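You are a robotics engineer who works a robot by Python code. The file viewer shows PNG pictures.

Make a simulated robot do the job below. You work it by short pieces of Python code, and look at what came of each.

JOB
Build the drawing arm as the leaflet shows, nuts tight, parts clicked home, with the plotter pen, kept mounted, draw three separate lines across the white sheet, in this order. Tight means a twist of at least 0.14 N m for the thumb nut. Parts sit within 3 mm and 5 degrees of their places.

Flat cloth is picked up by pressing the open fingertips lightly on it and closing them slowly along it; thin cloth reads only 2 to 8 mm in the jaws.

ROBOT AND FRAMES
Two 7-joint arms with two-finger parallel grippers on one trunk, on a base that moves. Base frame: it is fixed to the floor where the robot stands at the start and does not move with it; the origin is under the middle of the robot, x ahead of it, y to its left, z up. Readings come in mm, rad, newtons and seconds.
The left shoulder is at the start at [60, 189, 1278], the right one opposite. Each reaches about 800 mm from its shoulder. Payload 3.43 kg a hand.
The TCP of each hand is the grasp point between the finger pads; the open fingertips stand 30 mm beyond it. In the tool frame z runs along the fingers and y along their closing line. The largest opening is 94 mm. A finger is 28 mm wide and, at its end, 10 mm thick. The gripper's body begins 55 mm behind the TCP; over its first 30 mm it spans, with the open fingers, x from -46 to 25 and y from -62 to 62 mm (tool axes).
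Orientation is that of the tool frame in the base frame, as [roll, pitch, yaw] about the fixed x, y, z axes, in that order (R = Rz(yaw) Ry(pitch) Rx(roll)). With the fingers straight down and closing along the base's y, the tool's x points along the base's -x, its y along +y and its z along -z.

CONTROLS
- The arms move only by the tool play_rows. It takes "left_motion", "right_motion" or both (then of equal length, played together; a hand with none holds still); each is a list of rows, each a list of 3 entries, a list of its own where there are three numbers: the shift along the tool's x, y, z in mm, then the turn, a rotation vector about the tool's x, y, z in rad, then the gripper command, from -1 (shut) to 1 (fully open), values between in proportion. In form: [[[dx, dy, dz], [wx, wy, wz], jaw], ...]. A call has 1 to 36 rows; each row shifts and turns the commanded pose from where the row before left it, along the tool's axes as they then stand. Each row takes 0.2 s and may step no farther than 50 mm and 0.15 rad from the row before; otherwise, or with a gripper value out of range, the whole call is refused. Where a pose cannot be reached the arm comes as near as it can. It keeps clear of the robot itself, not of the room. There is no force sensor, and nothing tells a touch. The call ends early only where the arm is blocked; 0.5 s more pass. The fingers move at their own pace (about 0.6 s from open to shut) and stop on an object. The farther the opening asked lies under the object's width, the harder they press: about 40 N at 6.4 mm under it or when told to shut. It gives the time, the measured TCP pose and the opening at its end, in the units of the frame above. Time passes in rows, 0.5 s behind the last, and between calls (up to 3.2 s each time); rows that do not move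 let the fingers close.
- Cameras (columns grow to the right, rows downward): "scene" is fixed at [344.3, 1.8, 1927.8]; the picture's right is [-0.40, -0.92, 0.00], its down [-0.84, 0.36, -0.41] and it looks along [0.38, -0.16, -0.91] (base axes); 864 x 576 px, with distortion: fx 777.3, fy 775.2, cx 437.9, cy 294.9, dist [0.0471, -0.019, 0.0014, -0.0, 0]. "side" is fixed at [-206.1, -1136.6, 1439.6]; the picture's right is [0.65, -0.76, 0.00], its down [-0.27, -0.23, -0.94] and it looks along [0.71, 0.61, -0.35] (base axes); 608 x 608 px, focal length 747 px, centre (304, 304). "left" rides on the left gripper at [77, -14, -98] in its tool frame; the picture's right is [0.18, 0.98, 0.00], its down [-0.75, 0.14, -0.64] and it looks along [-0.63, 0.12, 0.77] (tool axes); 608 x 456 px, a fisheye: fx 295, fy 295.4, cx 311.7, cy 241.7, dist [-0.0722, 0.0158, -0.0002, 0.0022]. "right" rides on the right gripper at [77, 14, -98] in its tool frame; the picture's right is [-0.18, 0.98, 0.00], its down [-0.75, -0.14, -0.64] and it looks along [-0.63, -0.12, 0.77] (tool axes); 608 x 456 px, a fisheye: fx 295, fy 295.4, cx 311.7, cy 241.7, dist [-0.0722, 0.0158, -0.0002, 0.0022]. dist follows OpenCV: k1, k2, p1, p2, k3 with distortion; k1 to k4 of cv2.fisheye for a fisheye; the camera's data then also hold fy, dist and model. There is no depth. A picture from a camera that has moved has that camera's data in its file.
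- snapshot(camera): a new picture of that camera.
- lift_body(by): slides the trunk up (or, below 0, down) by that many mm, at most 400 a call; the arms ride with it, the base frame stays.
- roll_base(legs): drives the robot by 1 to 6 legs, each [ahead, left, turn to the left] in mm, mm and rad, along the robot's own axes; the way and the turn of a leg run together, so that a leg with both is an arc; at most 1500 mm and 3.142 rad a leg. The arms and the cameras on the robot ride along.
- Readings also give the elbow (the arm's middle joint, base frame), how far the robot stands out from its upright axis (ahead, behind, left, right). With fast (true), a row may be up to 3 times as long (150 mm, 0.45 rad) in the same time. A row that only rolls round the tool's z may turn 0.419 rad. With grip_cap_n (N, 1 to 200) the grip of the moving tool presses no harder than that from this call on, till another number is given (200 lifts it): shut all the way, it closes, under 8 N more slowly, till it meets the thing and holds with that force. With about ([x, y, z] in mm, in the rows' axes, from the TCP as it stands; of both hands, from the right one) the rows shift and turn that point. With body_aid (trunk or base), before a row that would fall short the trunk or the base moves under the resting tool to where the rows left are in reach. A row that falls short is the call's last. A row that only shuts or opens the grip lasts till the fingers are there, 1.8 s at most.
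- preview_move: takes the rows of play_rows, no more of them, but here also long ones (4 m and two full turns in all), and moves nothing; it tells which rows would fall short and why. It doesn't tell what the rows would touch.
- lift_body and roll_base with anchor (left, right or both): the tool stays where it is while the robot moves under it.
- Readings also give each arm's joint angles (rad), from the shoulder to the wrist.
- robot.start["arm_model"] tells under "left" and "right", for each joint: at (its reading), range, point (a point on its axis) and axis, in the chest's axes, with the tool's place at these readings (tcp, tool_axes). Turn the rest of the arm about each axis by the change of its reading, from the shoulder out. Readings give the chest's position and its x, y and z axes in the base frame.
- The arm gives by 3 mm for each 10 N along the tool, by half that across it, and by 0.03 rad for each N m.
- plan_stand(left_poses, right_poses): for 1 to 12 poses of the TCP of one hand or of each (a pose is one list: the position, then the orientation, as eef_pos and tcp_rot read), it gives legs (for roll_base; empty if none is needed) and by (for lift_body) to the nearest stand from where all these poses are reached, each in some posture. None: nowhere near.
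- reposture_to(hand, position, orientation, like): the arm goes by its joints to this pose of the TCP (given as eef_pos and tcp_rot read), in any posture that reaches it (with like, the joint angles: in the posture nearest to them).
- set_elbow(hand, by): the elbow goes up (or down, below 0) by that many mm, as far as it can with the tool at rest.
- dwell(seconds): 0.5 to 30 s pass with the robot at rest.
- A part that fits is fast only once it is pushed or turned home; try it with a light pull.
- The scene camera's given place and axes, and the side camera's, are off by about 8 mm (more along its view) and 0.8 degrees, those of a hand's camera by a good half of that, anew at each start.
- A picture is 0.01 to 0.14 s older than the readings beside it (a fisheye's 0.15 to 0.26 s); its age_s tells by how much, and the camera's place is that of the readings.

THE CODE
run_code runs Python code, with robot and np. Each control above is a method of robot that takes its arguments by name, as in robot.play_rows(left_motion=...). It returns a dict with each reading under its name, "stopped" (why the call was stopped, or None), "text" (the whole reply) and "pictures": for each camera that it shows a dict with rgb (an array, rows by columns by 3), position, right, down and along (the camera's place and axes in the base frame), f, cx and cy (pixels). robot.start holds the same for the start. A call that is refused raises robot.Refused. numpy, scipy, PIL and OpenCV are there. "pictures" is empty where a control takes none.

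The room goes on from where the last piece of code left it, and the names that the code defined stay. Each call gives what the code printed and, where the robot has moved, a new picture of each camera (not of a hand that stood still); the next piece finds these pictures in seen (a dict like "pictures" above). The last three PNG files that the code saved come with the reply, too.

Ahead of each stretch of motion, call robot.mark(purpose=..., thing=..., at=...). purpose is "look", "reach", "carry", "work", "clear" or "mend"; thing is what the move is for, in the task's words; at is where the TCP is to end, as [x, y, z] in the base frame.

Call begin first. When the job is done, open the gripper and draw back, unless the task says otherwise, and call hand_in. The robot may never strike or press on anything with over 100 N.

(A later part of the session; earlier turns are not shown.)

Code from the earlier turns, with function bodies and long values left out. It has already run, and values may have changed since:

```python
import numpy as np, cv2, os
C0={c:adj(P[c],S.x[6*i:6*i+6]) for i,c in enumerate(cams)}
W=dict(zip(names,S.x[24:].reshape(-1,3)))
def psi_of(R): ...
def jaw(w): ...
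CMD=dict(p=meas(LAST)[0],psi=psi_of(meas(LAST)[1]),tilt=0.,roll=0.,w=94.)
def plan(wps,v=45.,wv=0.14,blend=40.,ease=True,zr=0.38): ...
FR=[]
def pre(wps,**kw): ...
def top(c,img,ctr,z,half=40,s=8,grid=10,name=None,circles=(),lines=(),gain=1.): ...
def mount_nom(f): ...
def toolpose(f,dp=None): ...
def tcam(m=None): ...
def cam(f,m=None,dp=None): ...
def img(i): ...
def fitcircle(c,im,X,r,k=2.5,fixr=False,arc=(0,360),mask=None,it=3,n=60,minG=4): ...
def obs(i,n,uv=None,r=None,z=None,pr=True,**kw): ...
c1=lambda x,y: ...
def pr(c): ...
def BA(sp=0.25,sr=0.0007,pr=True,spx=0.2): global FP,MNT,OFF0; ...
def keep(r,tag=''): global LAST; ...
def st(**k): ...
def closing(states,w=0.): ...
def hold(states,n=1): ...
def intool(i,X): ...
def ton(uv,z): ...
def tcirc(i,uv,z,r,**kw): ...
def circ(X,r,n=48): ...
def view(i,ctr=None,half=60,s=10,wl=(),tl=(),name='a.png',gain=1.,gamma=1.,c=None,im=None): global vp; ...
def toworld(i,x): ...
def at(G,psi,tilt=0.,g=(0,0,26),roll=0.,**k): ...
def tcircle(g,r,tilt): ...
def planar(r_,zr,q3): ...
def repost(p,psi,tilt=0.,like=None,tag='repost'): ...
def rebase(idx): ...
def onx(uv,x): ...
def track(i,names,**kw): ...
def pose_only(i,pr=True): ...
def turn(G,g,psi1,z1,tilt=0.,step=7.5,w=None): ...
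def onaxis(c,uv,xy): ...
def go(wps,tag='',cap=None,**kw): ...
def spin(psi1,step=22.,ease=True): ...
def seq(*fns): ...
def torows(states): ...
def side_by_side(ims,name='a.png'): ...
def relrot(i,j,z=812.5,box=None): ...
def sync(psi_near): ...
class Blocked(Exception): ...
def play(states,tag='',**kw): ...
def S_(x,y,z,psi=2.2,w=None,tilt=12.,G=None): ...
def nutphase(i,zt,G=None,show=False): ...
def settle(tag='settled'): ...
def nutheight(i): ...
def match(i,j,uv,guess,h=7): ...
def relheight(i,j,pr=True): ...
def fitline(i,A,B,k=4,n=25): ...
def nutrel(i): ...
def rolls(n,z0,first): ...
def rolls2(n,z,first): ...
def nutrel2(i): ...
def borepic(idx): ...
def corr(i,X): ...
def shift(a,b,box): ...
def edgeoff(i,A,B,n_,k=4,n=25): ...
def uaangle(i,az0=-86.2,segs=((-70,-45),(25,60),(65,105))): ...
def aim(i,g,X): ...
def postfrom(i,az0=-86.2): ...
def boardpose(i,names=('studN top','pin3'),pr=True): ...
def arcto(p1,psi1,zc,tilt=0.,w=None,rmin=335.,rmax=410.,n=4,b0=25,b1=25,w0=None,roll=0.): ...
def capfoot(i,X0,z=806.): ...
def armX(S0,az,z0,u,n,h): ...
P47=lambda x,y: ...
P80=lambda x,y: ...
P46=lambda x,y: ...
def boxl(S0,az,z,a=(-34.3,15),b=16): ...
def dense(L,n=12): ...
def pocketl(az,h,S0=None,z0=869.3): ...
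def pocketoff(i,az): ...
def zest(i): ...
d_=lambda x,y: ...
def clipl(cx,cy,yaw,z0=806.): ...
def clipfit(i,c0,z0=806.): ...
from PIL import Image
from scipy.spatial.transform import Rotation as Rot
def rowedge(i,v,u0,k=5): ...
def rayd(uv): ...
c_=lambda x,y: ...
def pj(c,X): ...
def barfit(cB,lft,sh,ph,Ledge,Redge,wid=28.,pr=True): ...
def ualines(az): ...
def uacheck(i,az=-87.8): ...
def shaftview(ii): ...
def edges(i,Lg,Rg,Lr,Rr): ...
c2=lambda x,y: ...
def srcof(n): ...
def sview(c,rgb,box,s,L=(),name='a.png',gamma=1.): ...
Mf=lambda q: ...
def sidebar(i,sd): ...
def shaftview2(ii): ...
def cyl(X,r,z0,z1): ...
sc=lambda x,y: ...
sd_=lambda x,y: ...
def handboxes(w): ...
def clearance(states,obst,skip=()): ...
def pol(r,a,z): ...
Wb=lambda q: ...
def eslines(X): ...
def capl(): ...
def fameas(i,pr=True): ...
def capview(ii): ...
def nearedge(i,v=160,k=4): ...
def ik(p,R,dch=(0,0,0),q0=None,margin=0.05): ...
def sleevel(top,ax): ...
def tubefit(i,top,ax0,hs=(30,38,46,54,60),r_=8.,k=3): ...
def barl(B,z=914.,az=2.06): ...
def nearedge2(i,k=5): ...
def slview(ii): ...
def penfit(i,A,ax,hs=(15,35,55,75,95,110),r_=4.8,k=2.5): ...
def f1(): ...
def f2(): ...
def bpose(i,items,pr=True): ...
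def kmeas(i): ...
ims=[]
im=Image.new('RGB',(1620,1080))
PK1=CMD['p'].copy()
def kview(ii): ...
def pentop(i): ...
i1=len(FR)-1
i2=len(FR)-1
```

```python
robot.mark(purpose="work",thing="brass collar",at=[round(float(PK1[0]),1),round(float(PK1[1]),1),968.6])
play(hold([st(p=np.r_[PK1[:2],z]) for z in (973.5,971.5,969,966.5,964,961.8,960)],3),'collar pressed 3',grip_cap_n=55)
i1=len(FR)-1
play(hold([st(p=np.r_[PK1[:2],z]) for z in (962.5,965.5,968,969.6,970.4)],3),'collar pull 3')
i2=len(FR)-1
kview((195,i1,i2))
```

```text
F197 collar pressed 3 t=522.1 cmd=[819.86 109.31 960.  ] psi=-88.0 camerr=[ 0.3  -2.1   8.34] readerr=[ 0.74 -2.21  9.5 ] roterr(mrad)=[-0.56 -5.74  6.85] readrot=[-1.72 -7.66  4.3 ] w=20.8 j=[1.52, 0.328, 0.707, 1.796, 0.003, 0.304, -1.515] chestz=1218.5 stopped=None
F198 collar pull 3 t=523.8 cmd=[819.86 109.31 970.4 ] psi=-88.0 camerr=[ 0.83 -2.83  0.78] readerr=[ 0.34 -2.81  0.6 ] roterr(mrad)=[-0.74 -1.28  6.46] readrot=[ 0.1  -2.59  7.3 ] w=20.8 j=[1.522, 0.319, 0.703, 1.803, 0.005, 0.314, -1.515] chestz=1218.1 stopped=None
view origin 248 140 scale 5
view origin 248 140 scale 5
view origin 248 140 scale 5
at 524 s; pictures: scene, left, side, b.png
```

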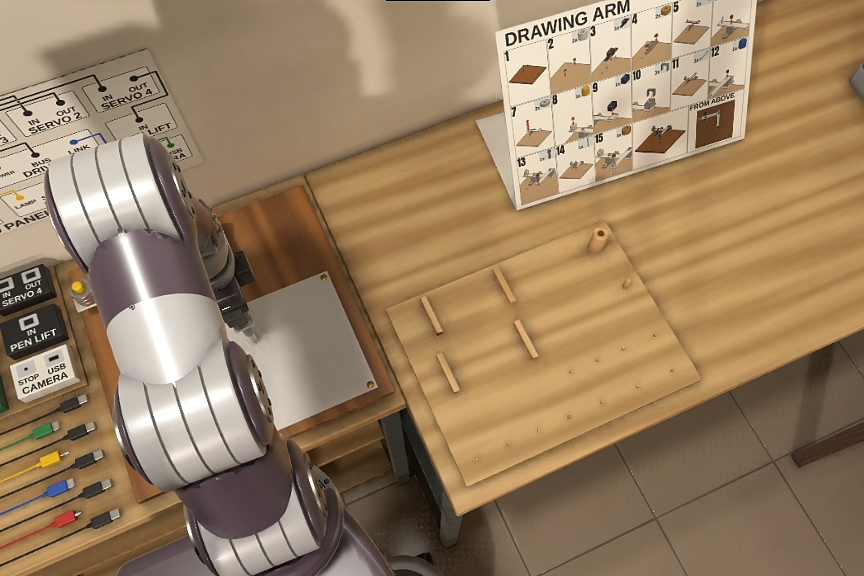

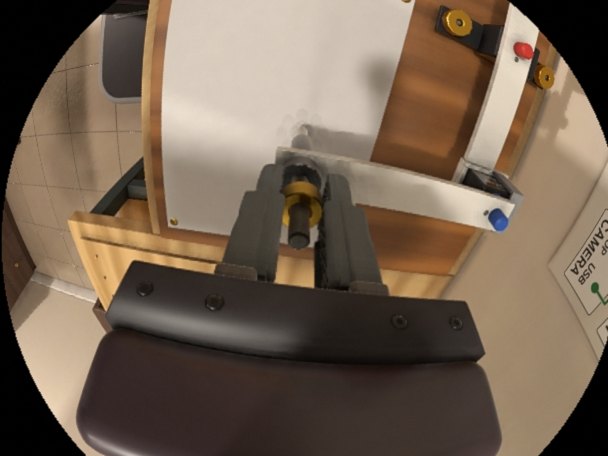

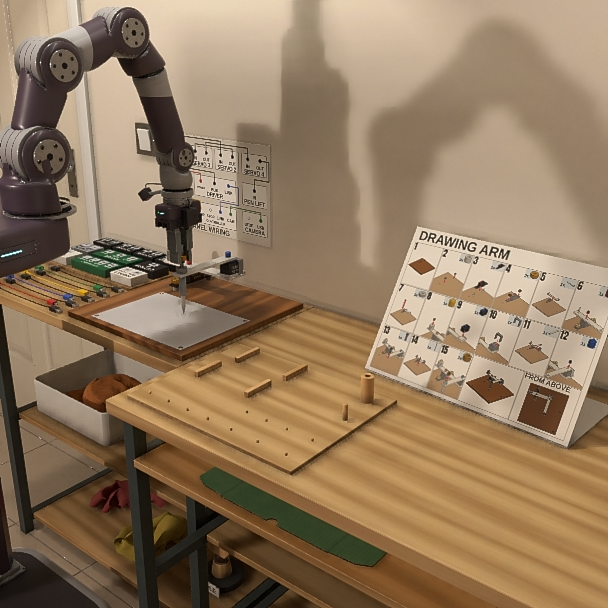

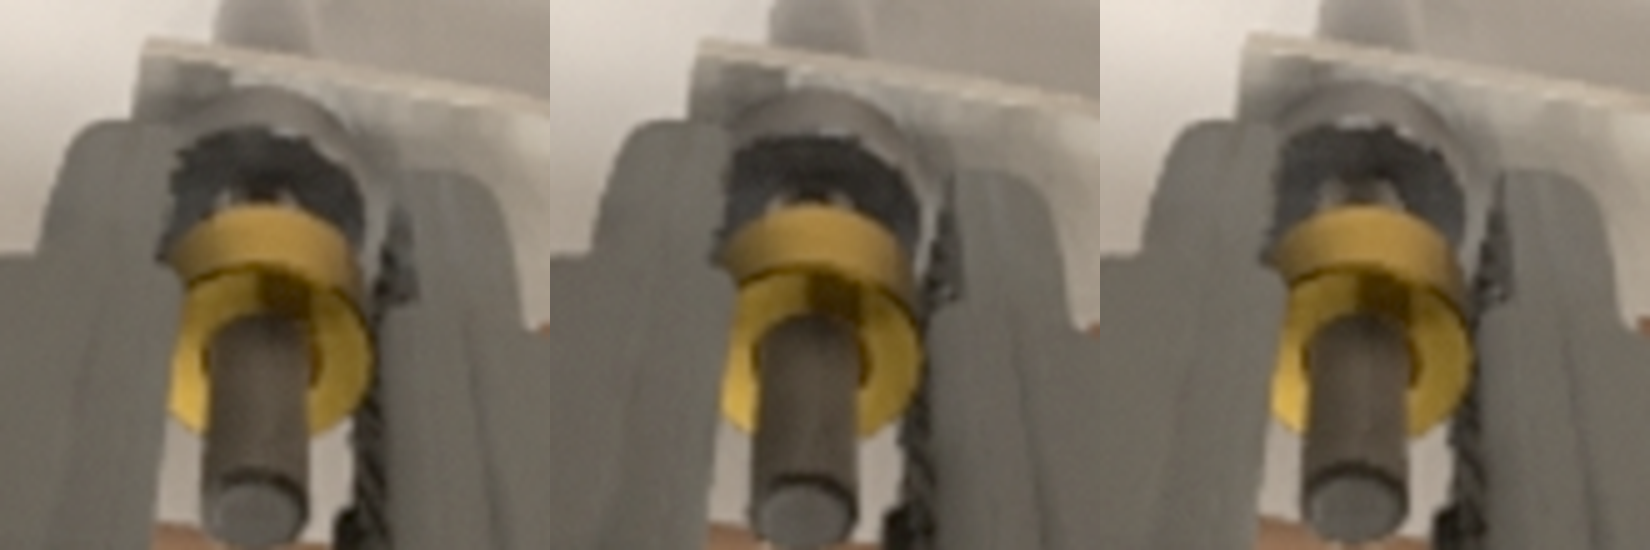

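```python
PD=np.array([819.9,107.9,993.0]); PSD=2.
robot.mark(purpose="clear",thing="brass collar",at=[819.9,107.9,993.0])
p0=np.r_[PK1[:2],968.6]
def f1(): return [st(p=p0+[0,0,0.6]),st(p=p0),st(p=p0,w=32),st(p=p0+[0,0,0.5],w=32)]
def f2(): return plan([dict(p=PD,psi=PSD,w=30)],wv=0.148,ease=True)
sts=hold(seq(f1,f2),2)
print(len(sts),np.round(sts[3:8],1))
pv=robot.preview_move(left_motion=torows(sts))['text']; print(pv)
if 'every row is in reach' in pv:
    play(sts[:4],'collar released')
    robot.mark(purpose="reach",thing="plotter pen",at=[819.9,107.9,993.0])
    play(sts[4:],'round pen top')
    i=len(FR)-1
    view(i,ctr=(305,170),half=75,s=6,name='b.png',gamma=0.8,tl=[circ(np.array([0,0,17.]),4.7),circ(np.array([0,0,39.]),10.7)])
```

```text
19 [[819.9 109.3 969.1 -88.    0.    0.   32. ]
 [819.9 109.2 970.1 -84.1   0.    0.   31.9]
 [819.9 109.1 972.2 -76.3   0.    0.   31.7]
 [819.9 109.  974.3 -68.4   0.    0.   31.6]
 [819.9 108.9 976.4 -60.6   0.    0.   31.4]]
every row is in reach
F199 collar released t=524.9 cmd=[819.86 109.31 969.1 ] psi=-88.0 camerr=[-0.33 -1.65  0.86] readerr=[ 0.84 -1.41 -0.3 ] roterr(mrad)=[-0.6  -0.99  4.76] readrot=[-1.94 -1.67  5.3 ] w=31.6 j=[1.524, 0.323, 0.705, 1.799, 0.005, 0.311, -1.517] chestz=1218.1 stopped=None
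F200 round pen top t=528.0 cmd=[819.9 107.9 993. ] psi=2.0 camerr=[-0.3  -2.71  0.56] readerr=[-0.5 -2.4  0.8] roterr(mrad)=[-4.36  0.86  4.58] readrot=[-4.59 -0.17  5.69] w=30.7 j=[1.52, 0.265, 0.668, 1.836, 0.01, 0.37, 0.052] chestz=1218.1 stopped=None
view origin 230 95 scale 6
at 528 s; pictures: scene, left, side, b.png
```

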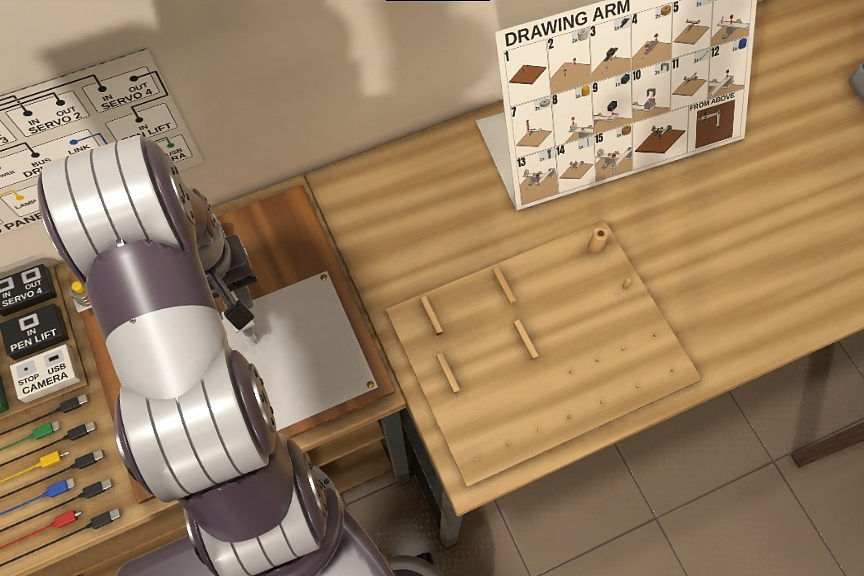

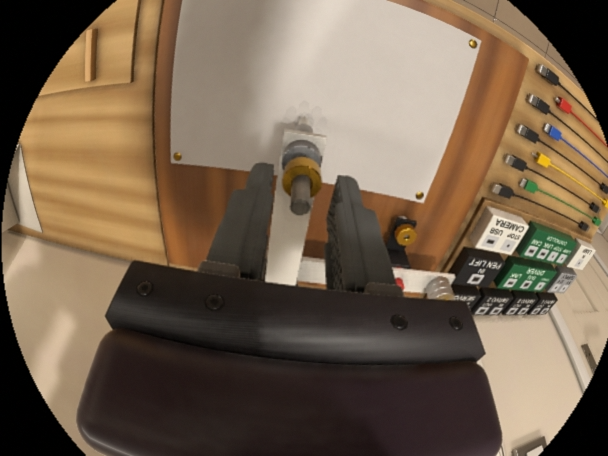

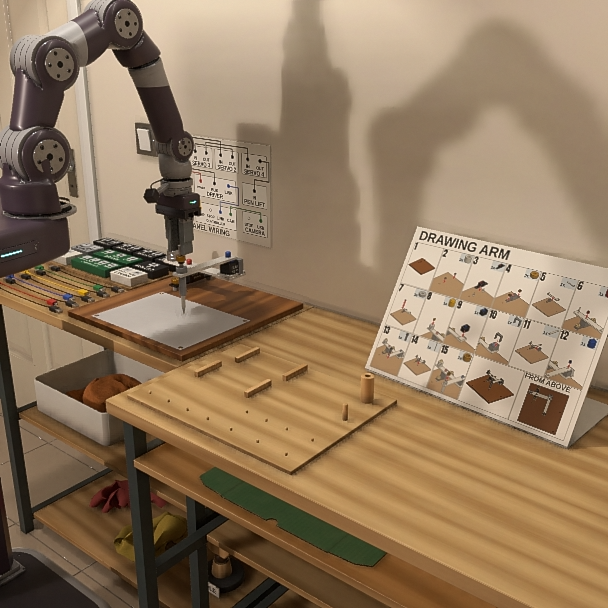

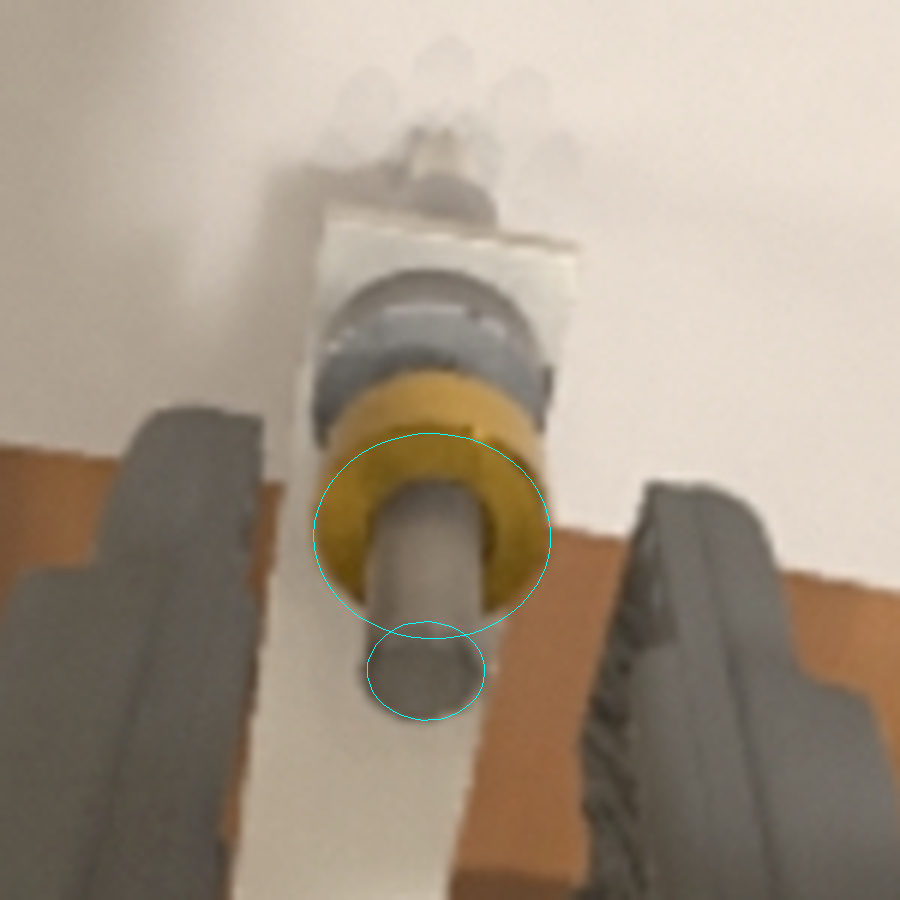

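```python
sc=robot.snapshot(camera='scene')['pictures']['scene']['rgb']; sd=robot.snapshot(camera='side')['pictures']['side']['rgb']
Image.fromarray(sc).resize((1296,864),Image.LANCZOS).save('a.png')
Image.fromarray(sd).resize((1216,1216),Image.LANCZOS).save('b.png')
Image.fromarray(img(200).astype(np.uint8)).resize((1216,912),Image.LANCZOS).save('c.png')
import os,glob
print(glob.glob('*.png'))
print(FR[200].keys())
print(W.keys())
```

```text
['start_scene.png', 'start_side.png', 'a.png', 'c.png', 'start_right.png', 'start_left.png', 'b.png']
dict_keys(['pic', 'p', 'R', 'w', 'tag', 'cmd', 'r'])
dict_keys(['pen top', 'sleeve top', 'w1', 'w2', 'w3', 'nutA', 'nutB', 'collar', 'sp1', 'sp2', 'ycap', 'bcap', 'rcap', 'fa big', 'fa hole', 'fa pin', 'ua hole', 'ua pin', 'sh shaft', 'el shaft', 'post', 'post b', 'sh h1', 'sh h2', 'pin1', 'pin2', 'pin3', 'pin4', 'bc1', 'bc2', 'bc3', 'bc4', 'studN top', 'studN b', 'studF top', 'studF b', 'leaf bl', 'leaf br', 'leaf tl', 'sheetFL', 'sh2 h1', 'sh2 h2', 'horn', 'sshaft', 'spin', 'shorn', 'post2', 'uapin2', 'eshaft', 'ehorn'])
at 528 s; pictures: a.png, b.png, c.png
```

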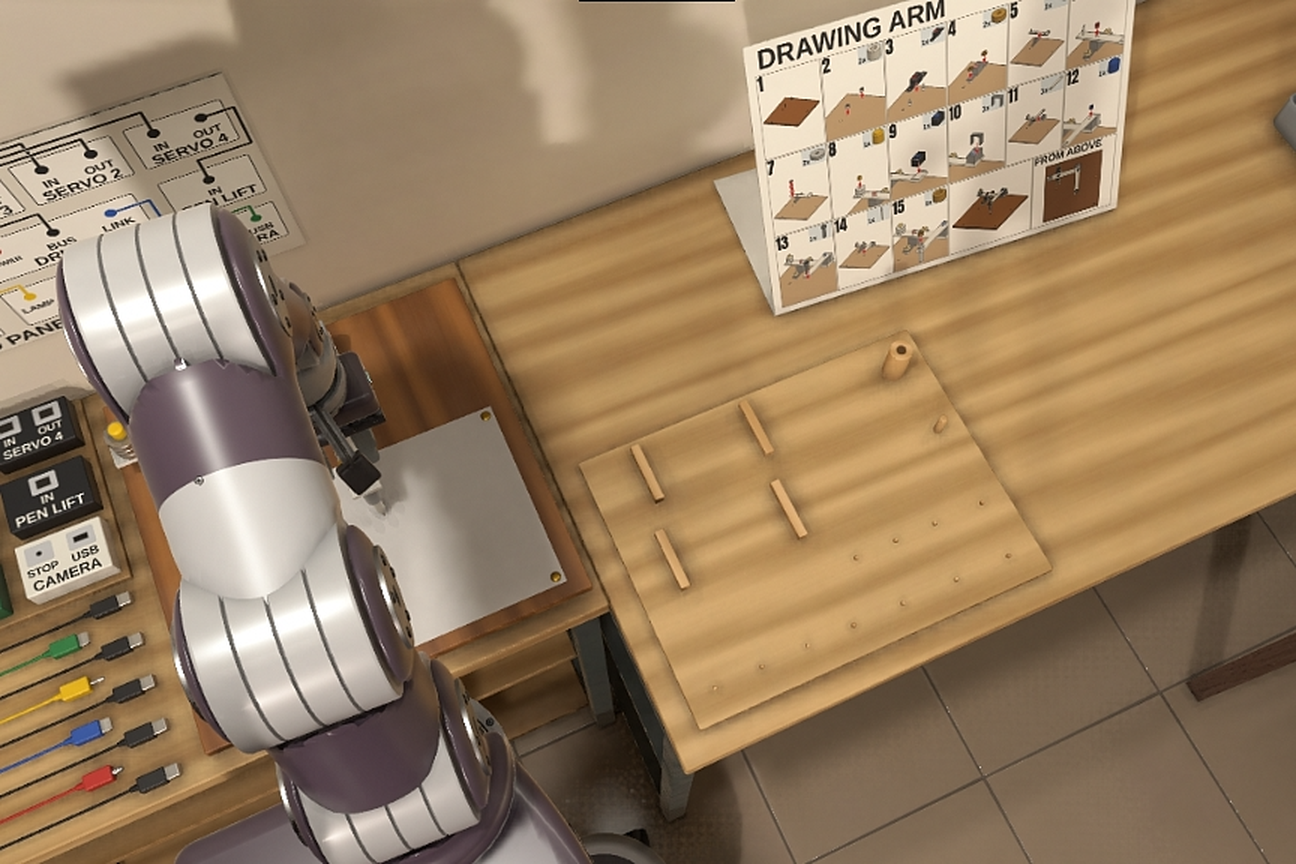

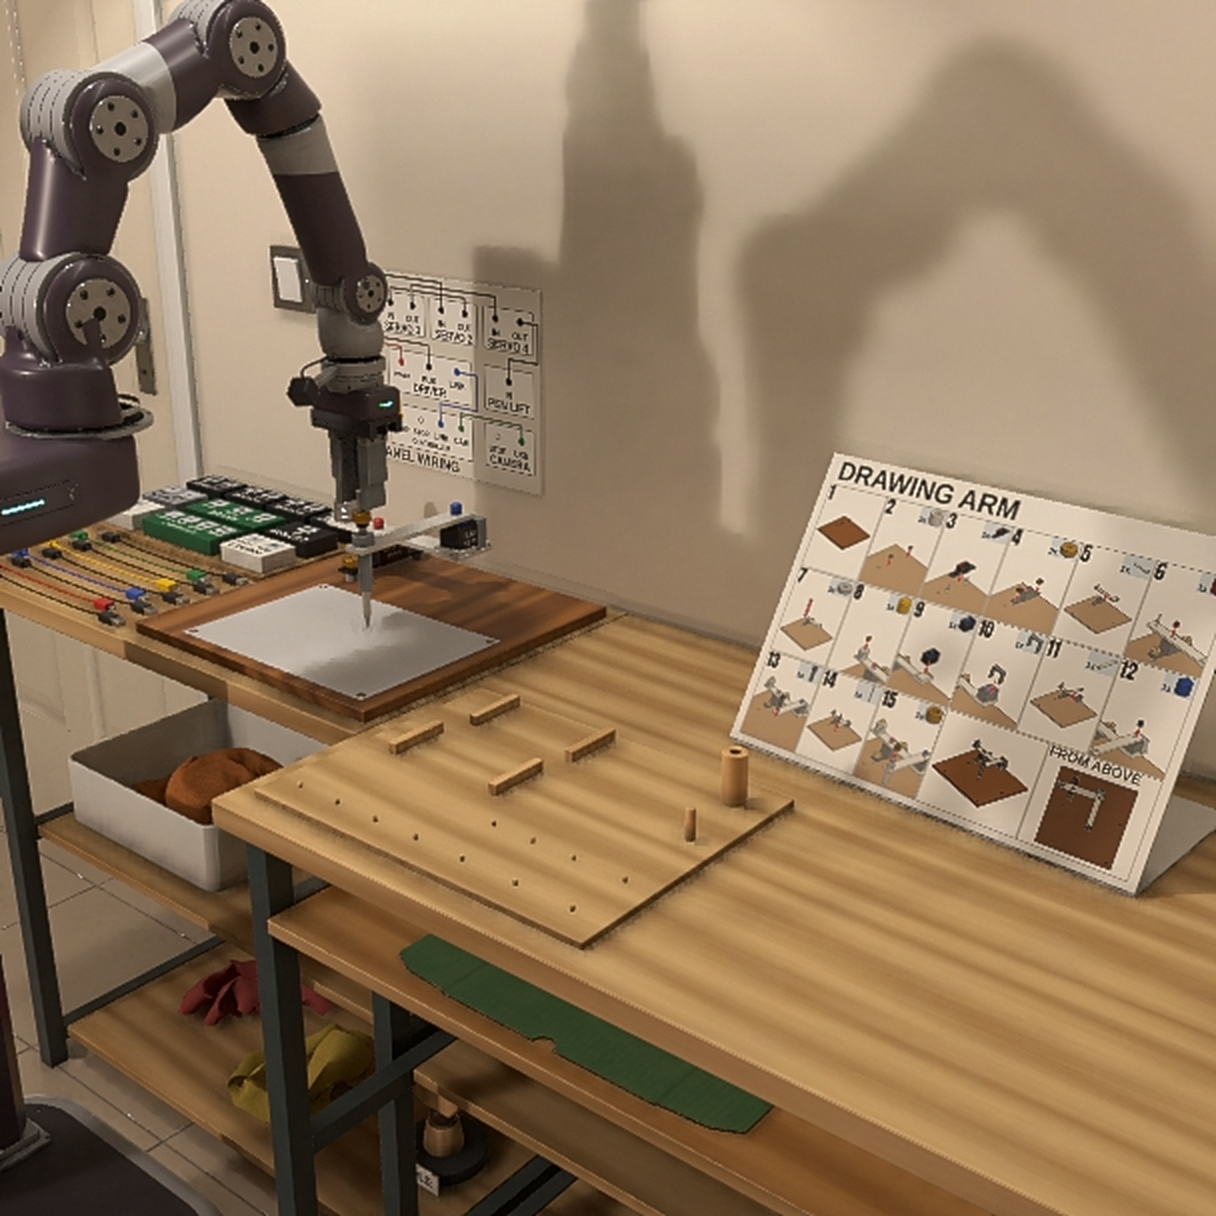

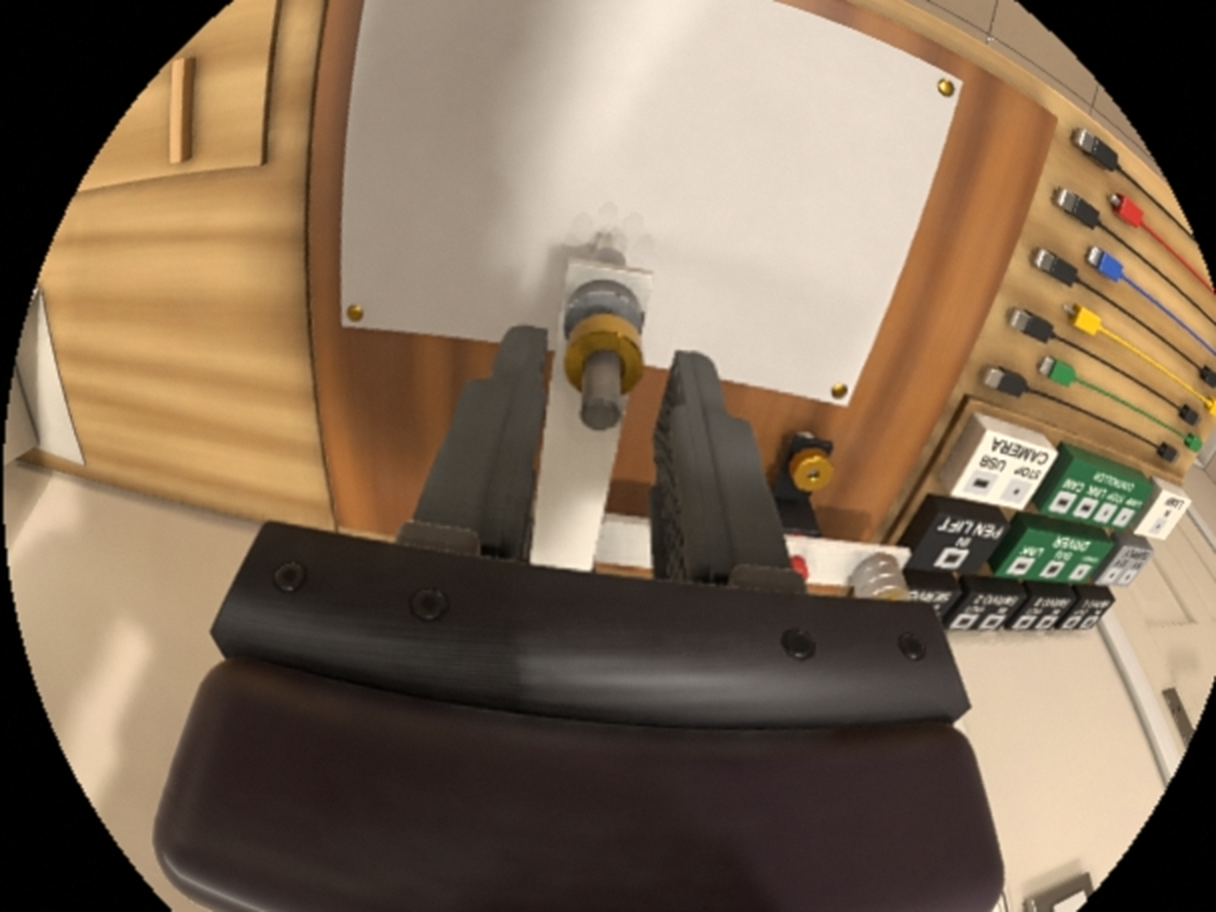

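```python
HOME_T=np.array([819.5,106.4]); HOME_C=np.array([819.9,107.9])
def Cxy(X):
    a=-0.006; Rm=np.array([[np.cos(a),-np.sin(a)],[np.sin(a),np.cos(a)]]); return HOME_C+Rm@(np.array(X[:2],float)-HOME_T)
U_=np.array([0.035,-0.9994]); N_=np.array([0.9994,0.035])
def LP(n,s): return np.array([818.3,106.4])+n*N_+s*U_
robot.mark(purpose='reach',thing='plotter pen',at=[819.9,107.9,993.0])
play([st(w=0)],'close on pen top',grip_cap_n=6)
robot.mark(purpose='carry',thing='plotter pen',at=[819.9,107.9,999.0])
play(plan([dict(z=999.)],v=6),'lift nib')
print(len(FR)-1)
a=view(200,(303,175),half=(50,70),s=6,name=None); b=view(len(FR)-1,(303,175),half=(50,70),s=6,name=None)
I=Image.new('RGB',(1200,840)); I.paste(a,(0,0)); I.paste(b,(600,0)); I.save('a.png')
sd2=robot.snapshot(camera='side')['pictures']['side']['rgb']
a=sview(C0['side'],sd,(160,235,210,325),10,name='b.png'); b=sview(C0['side'],sd2,(160,235,210,325),10,name='b.png')
I=Image.new('RGB',(1000,900)); I.paste(a,(0,0)); I.paste(b,(500,0)); I.save('b.png')
```

```text
F201 close on pen top t=529.8 cmd=[819.9 107.9 993. ] psi=2.0 camerr=[ 0.68 -3.57 -0.08] readerr=[-0.2 -1.5  0.5] roterr(mrad)=[-7.01  4.72  7.26] readrot=[-6.59 -0.25  5.69] w=9.0 j=[1.522, 0.265, 0.668, 1.834, 0.016, 0.374, 0.045] chestz=1218.1 stopped=None
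F202 lift nib t=530.4 cmd=[819.9 107.9 999. ] psi=2.0 camerr=[ 0.06 -2.04  0.84] readerr=[-0.3 -1.8  0.7] roterr(mrad)=[-4.51  1.05  5.6 ] readrot=[-6.59 -0.25  5.69] w=9.0 j=[1.524, 0.251, 0.66, 1.843, 0.014, 0.387, 0.045] chestz=1218.1 stopped=None
202
view origin 253 105 scale 6
view origin 253 105 scale 6
at 530 s; pictures: scene, left, side, a.png, b.png
```

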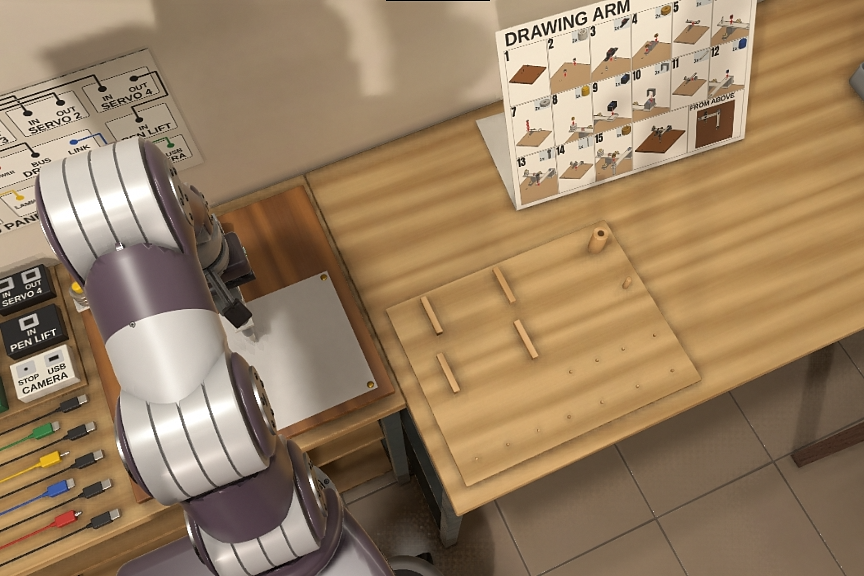

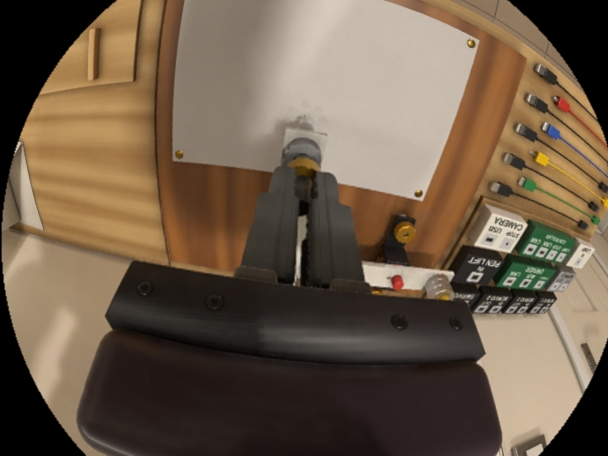

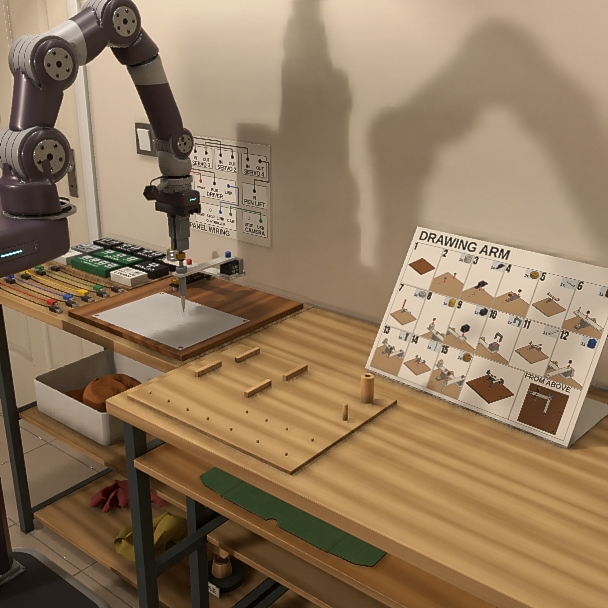

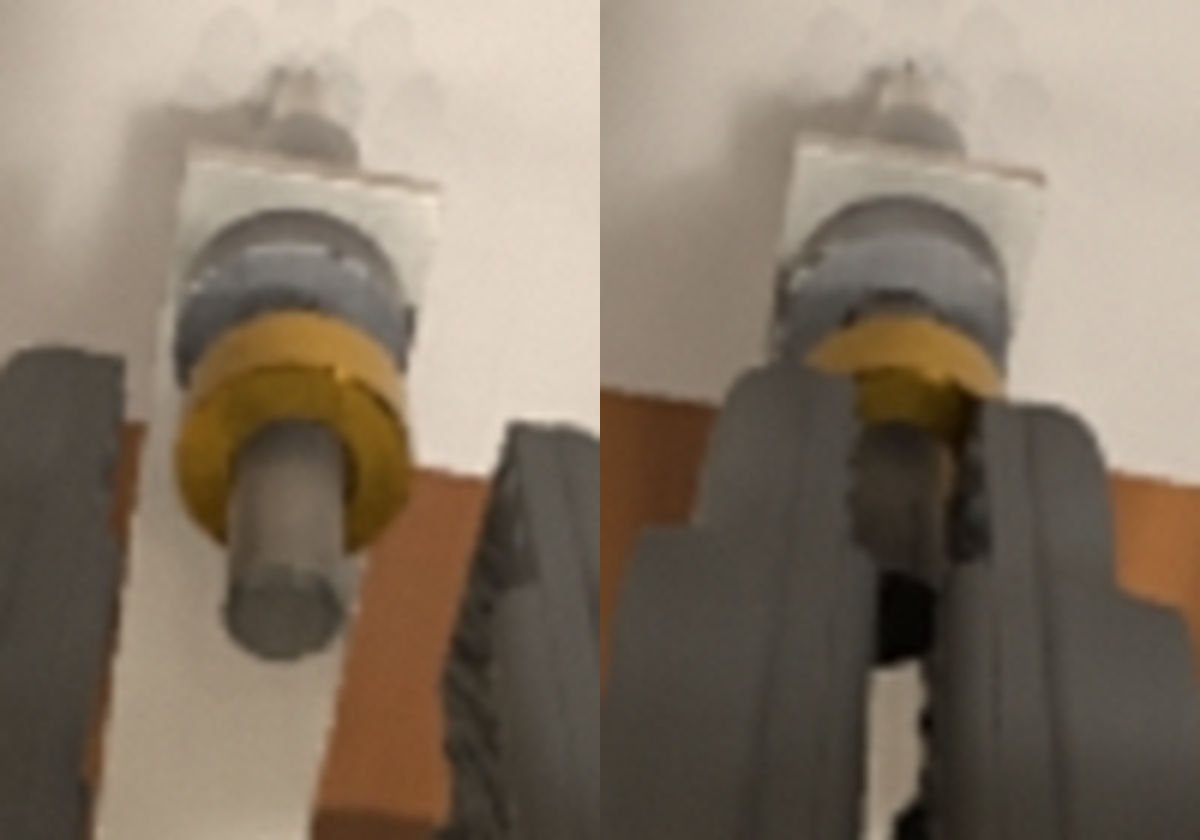

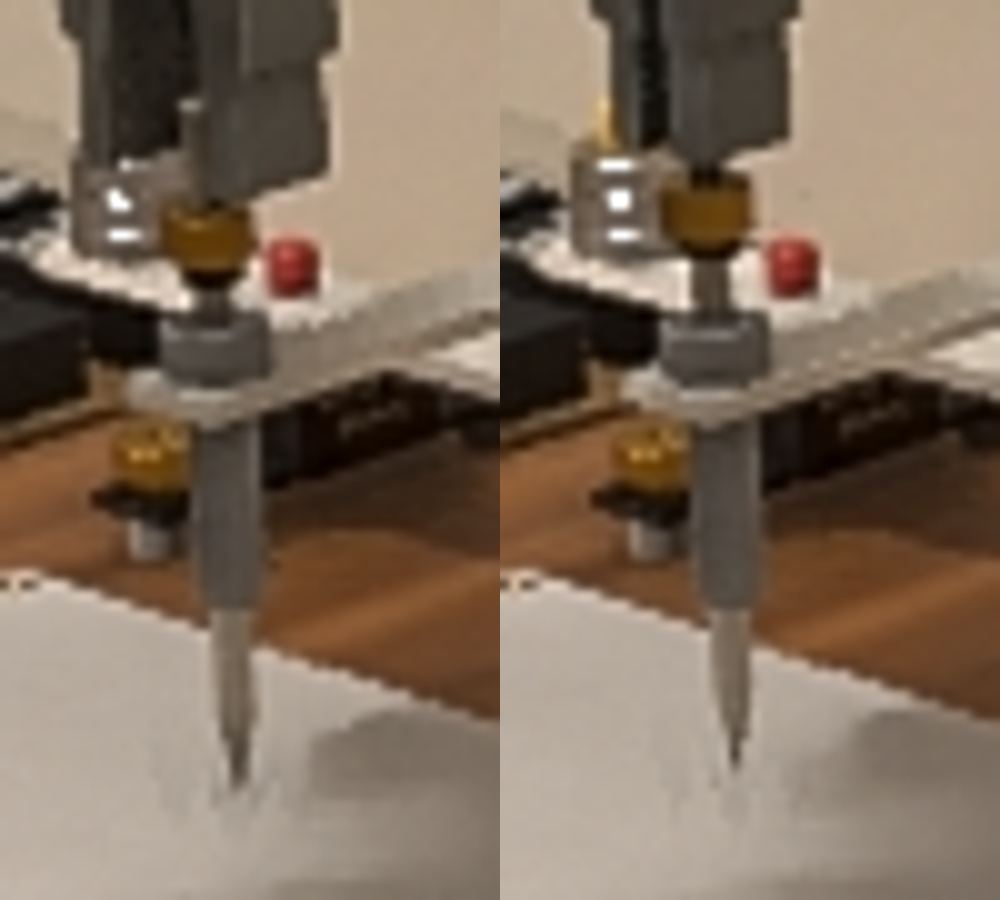

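```python
A0,A1=LP(30,-143),LP(30,109.6); B0,B1=LP(0,92.6),LP(0,-143); C0_,C1_=LP(-30,-143),LP(-30,69.9)
P3=lambda X,z:np.r_[Cxy(X),z]
S_=plan([dict(p=P3(A0,999),b=0),dict(p=P3(A1,992),b=0),dict(p=P3(B0,999),b=0),dict(p=P3(B1,992),b=0),dict(p=P3(C0_,999),b=0),dict(p=P3(C1_,992),b=0)],v=40)
r=robot.preview_move(left_motion=torows(S_)); print(len(S_), r['text'][:500])
robot.mark(purpose='carry',thing='plotter pen',at=P3(A0,999).tolist())
s_=plan([dict(p=P3(A0,999))],v=18); print(len(s_))
play(s_,'to start of line 1')
i=len(FR)-1
a=view(202,(303,175),half=(50,70),s=6,name=None); b=view(i,(303,175),half=(50,70),s=6,name=None)
I=Image.new('RGB',(1200,840)); I.paste(a,(0,0)); I.paste(b,(600,0)); I.save('a.png')
sd2=robot.snapshot(camera='side')['pictures']['side']['rgb']
sview(C0['side'],sd2,(110,215,260,335),8,name='b.png')
```

```text
25 every row is in reach
10
F203 to start of line 1 t=532.9 cmd=[844.54 251.72 999.  ] psi=2.0 camerr=[-1.84 -1.83  1.57] readerr=[-1.04 -1.92 -0.3 ] roterr(mrad)=[-3.38 -0.4   5.89] readrot=[-2.52 -2.1   5.68] w=9.0 j=[1.92, 0.382, 0.592, 1.67, 0.005, 0.496, -0.344] chestz=1218.1 stopped=None
view origin 253 105 scale 6
view origin 253 105 scale 6
at 533 s; pictures: scene, left, side, a.png, b.png
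```

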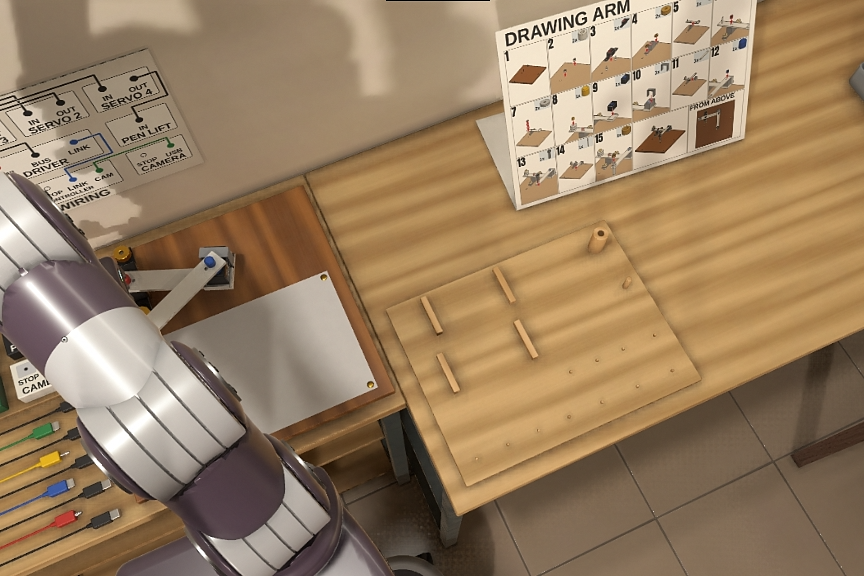

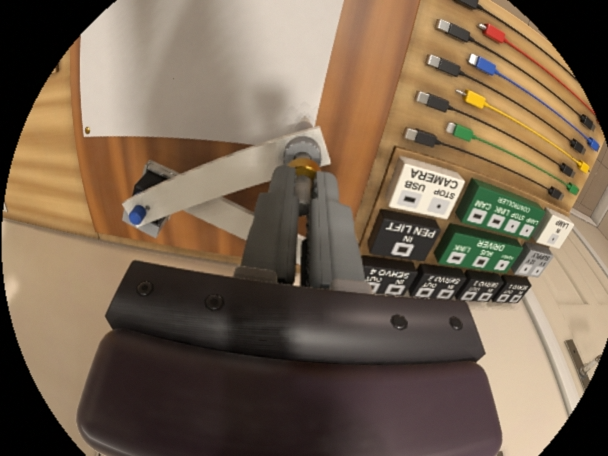

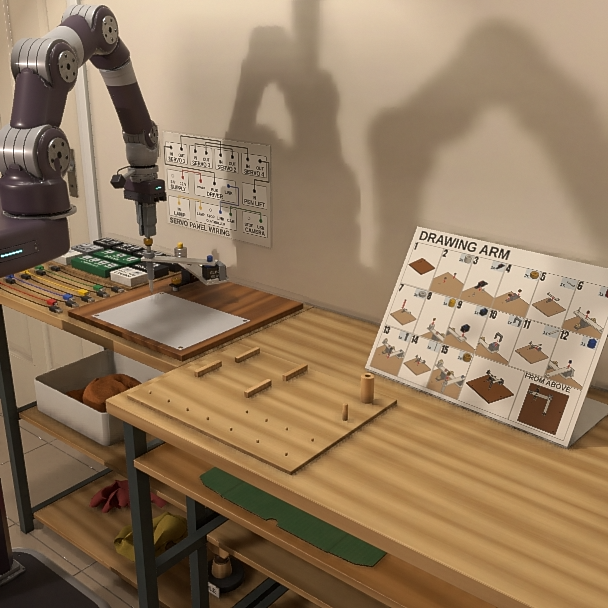

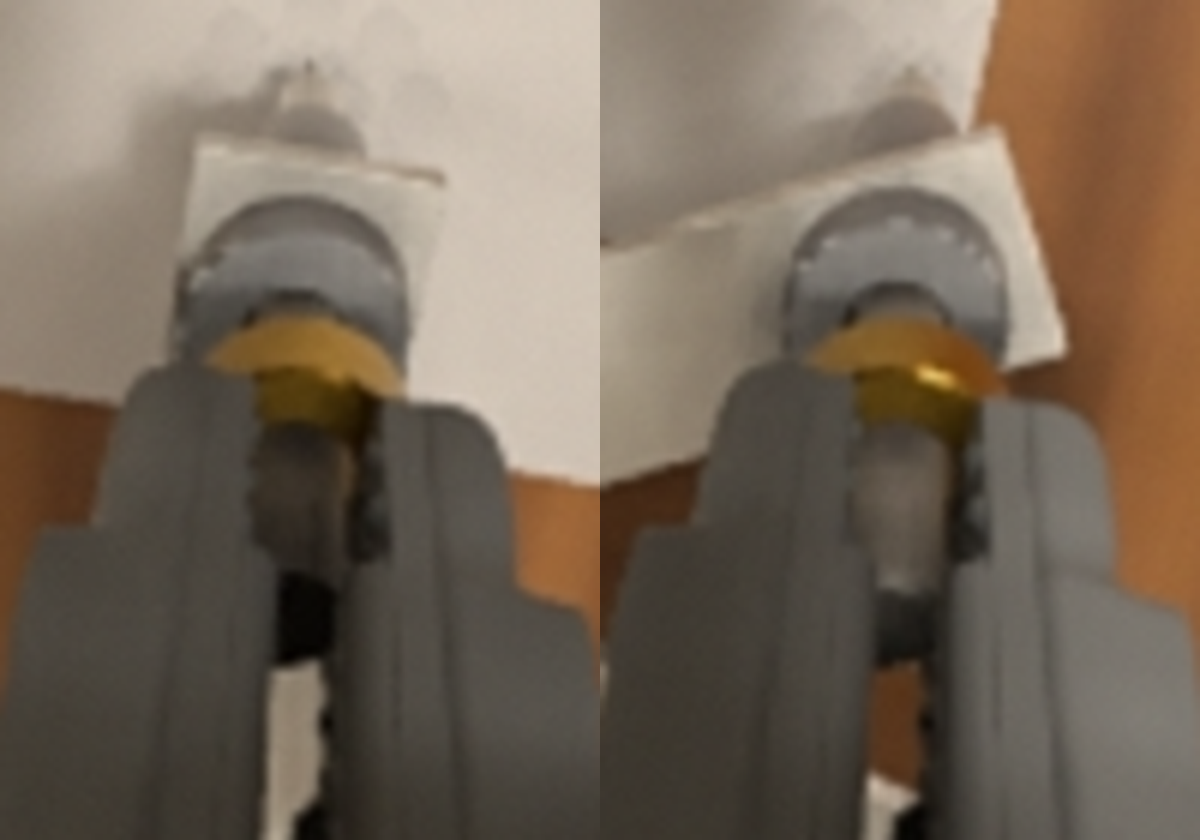

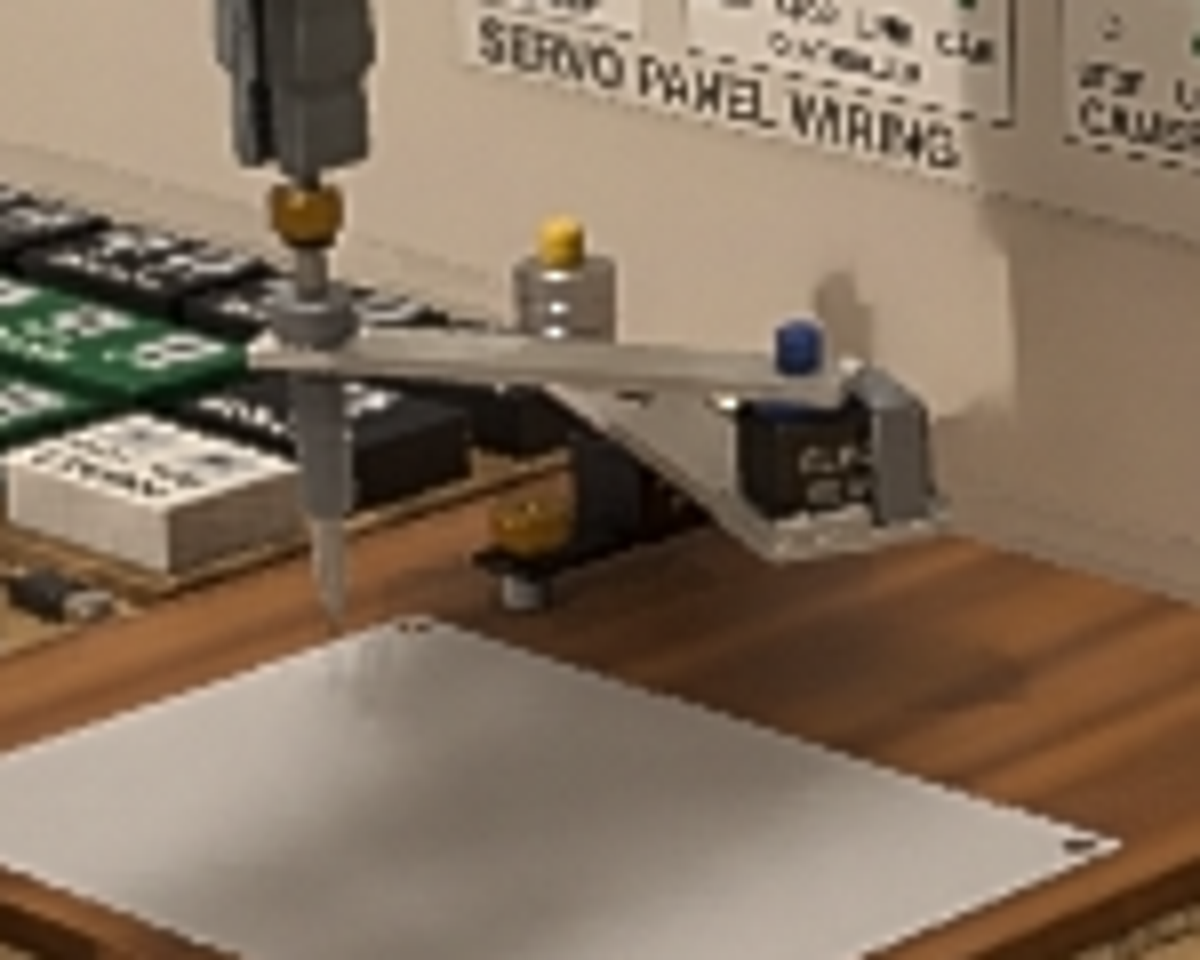

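```python
Am=LP(30,20)
robot.mark(purpose='work',thing='first line on the white sheet',at=P3(Am,990.3).tolist())
s_=seq(lambda:np.array([st(p=P3(A0,994.5)),st(p=P3(A0,991.5))]),lambda:plan([dict(p=P3(Am,990.3))],v=11))
print(len(s_))
play(s_,'line 1, first part',grip_cap_n=3)
i=len(FR)-1
def cmp2(i0,i1):
    a=view(i0,(303,175),half=(50,70),s=6,name=None); b=view(i1,(303,175),half=(50,70),s=6,name=None)
    I=Image.new('RGB',(1200,840)); I.paste(a,(0,0)); I.paste(b,(600,0)); I.save('a.png')
cmp2(203,i)
top(cam(i),img(i),(800,110),812.5,half=(110,165),s=4,grid=0,name='c.png')
sd2=robot.snapshot(camera='side')['pictures']['side']['rgb']
sview(C0['side'],sd2,(110,235,260,355),8,name='b.png')
```

```text
19
F204 line 1, first part t=536.9 cmd=[849.27  88.79 990.3 ] psi=2.0 camerr=[ 0.27 -2.87  3.12] readerr=[ 0.33 -1.39  1.9 ] roterr(mrad)=[ 1.97 -2.49  9.9 ] readrot=[ 1.71 -2.93  9.69] w=9.2 j=[1.466, 0.347, 0.628, 1.731, -0.005, 0.431, 0.124] chestz=1218.2 stopped=None
view origin 253 105 scale 6
view origin 253 105 scale 6
at 537 s; pictures: scene, left, side, a.png, c.png, b.png
```

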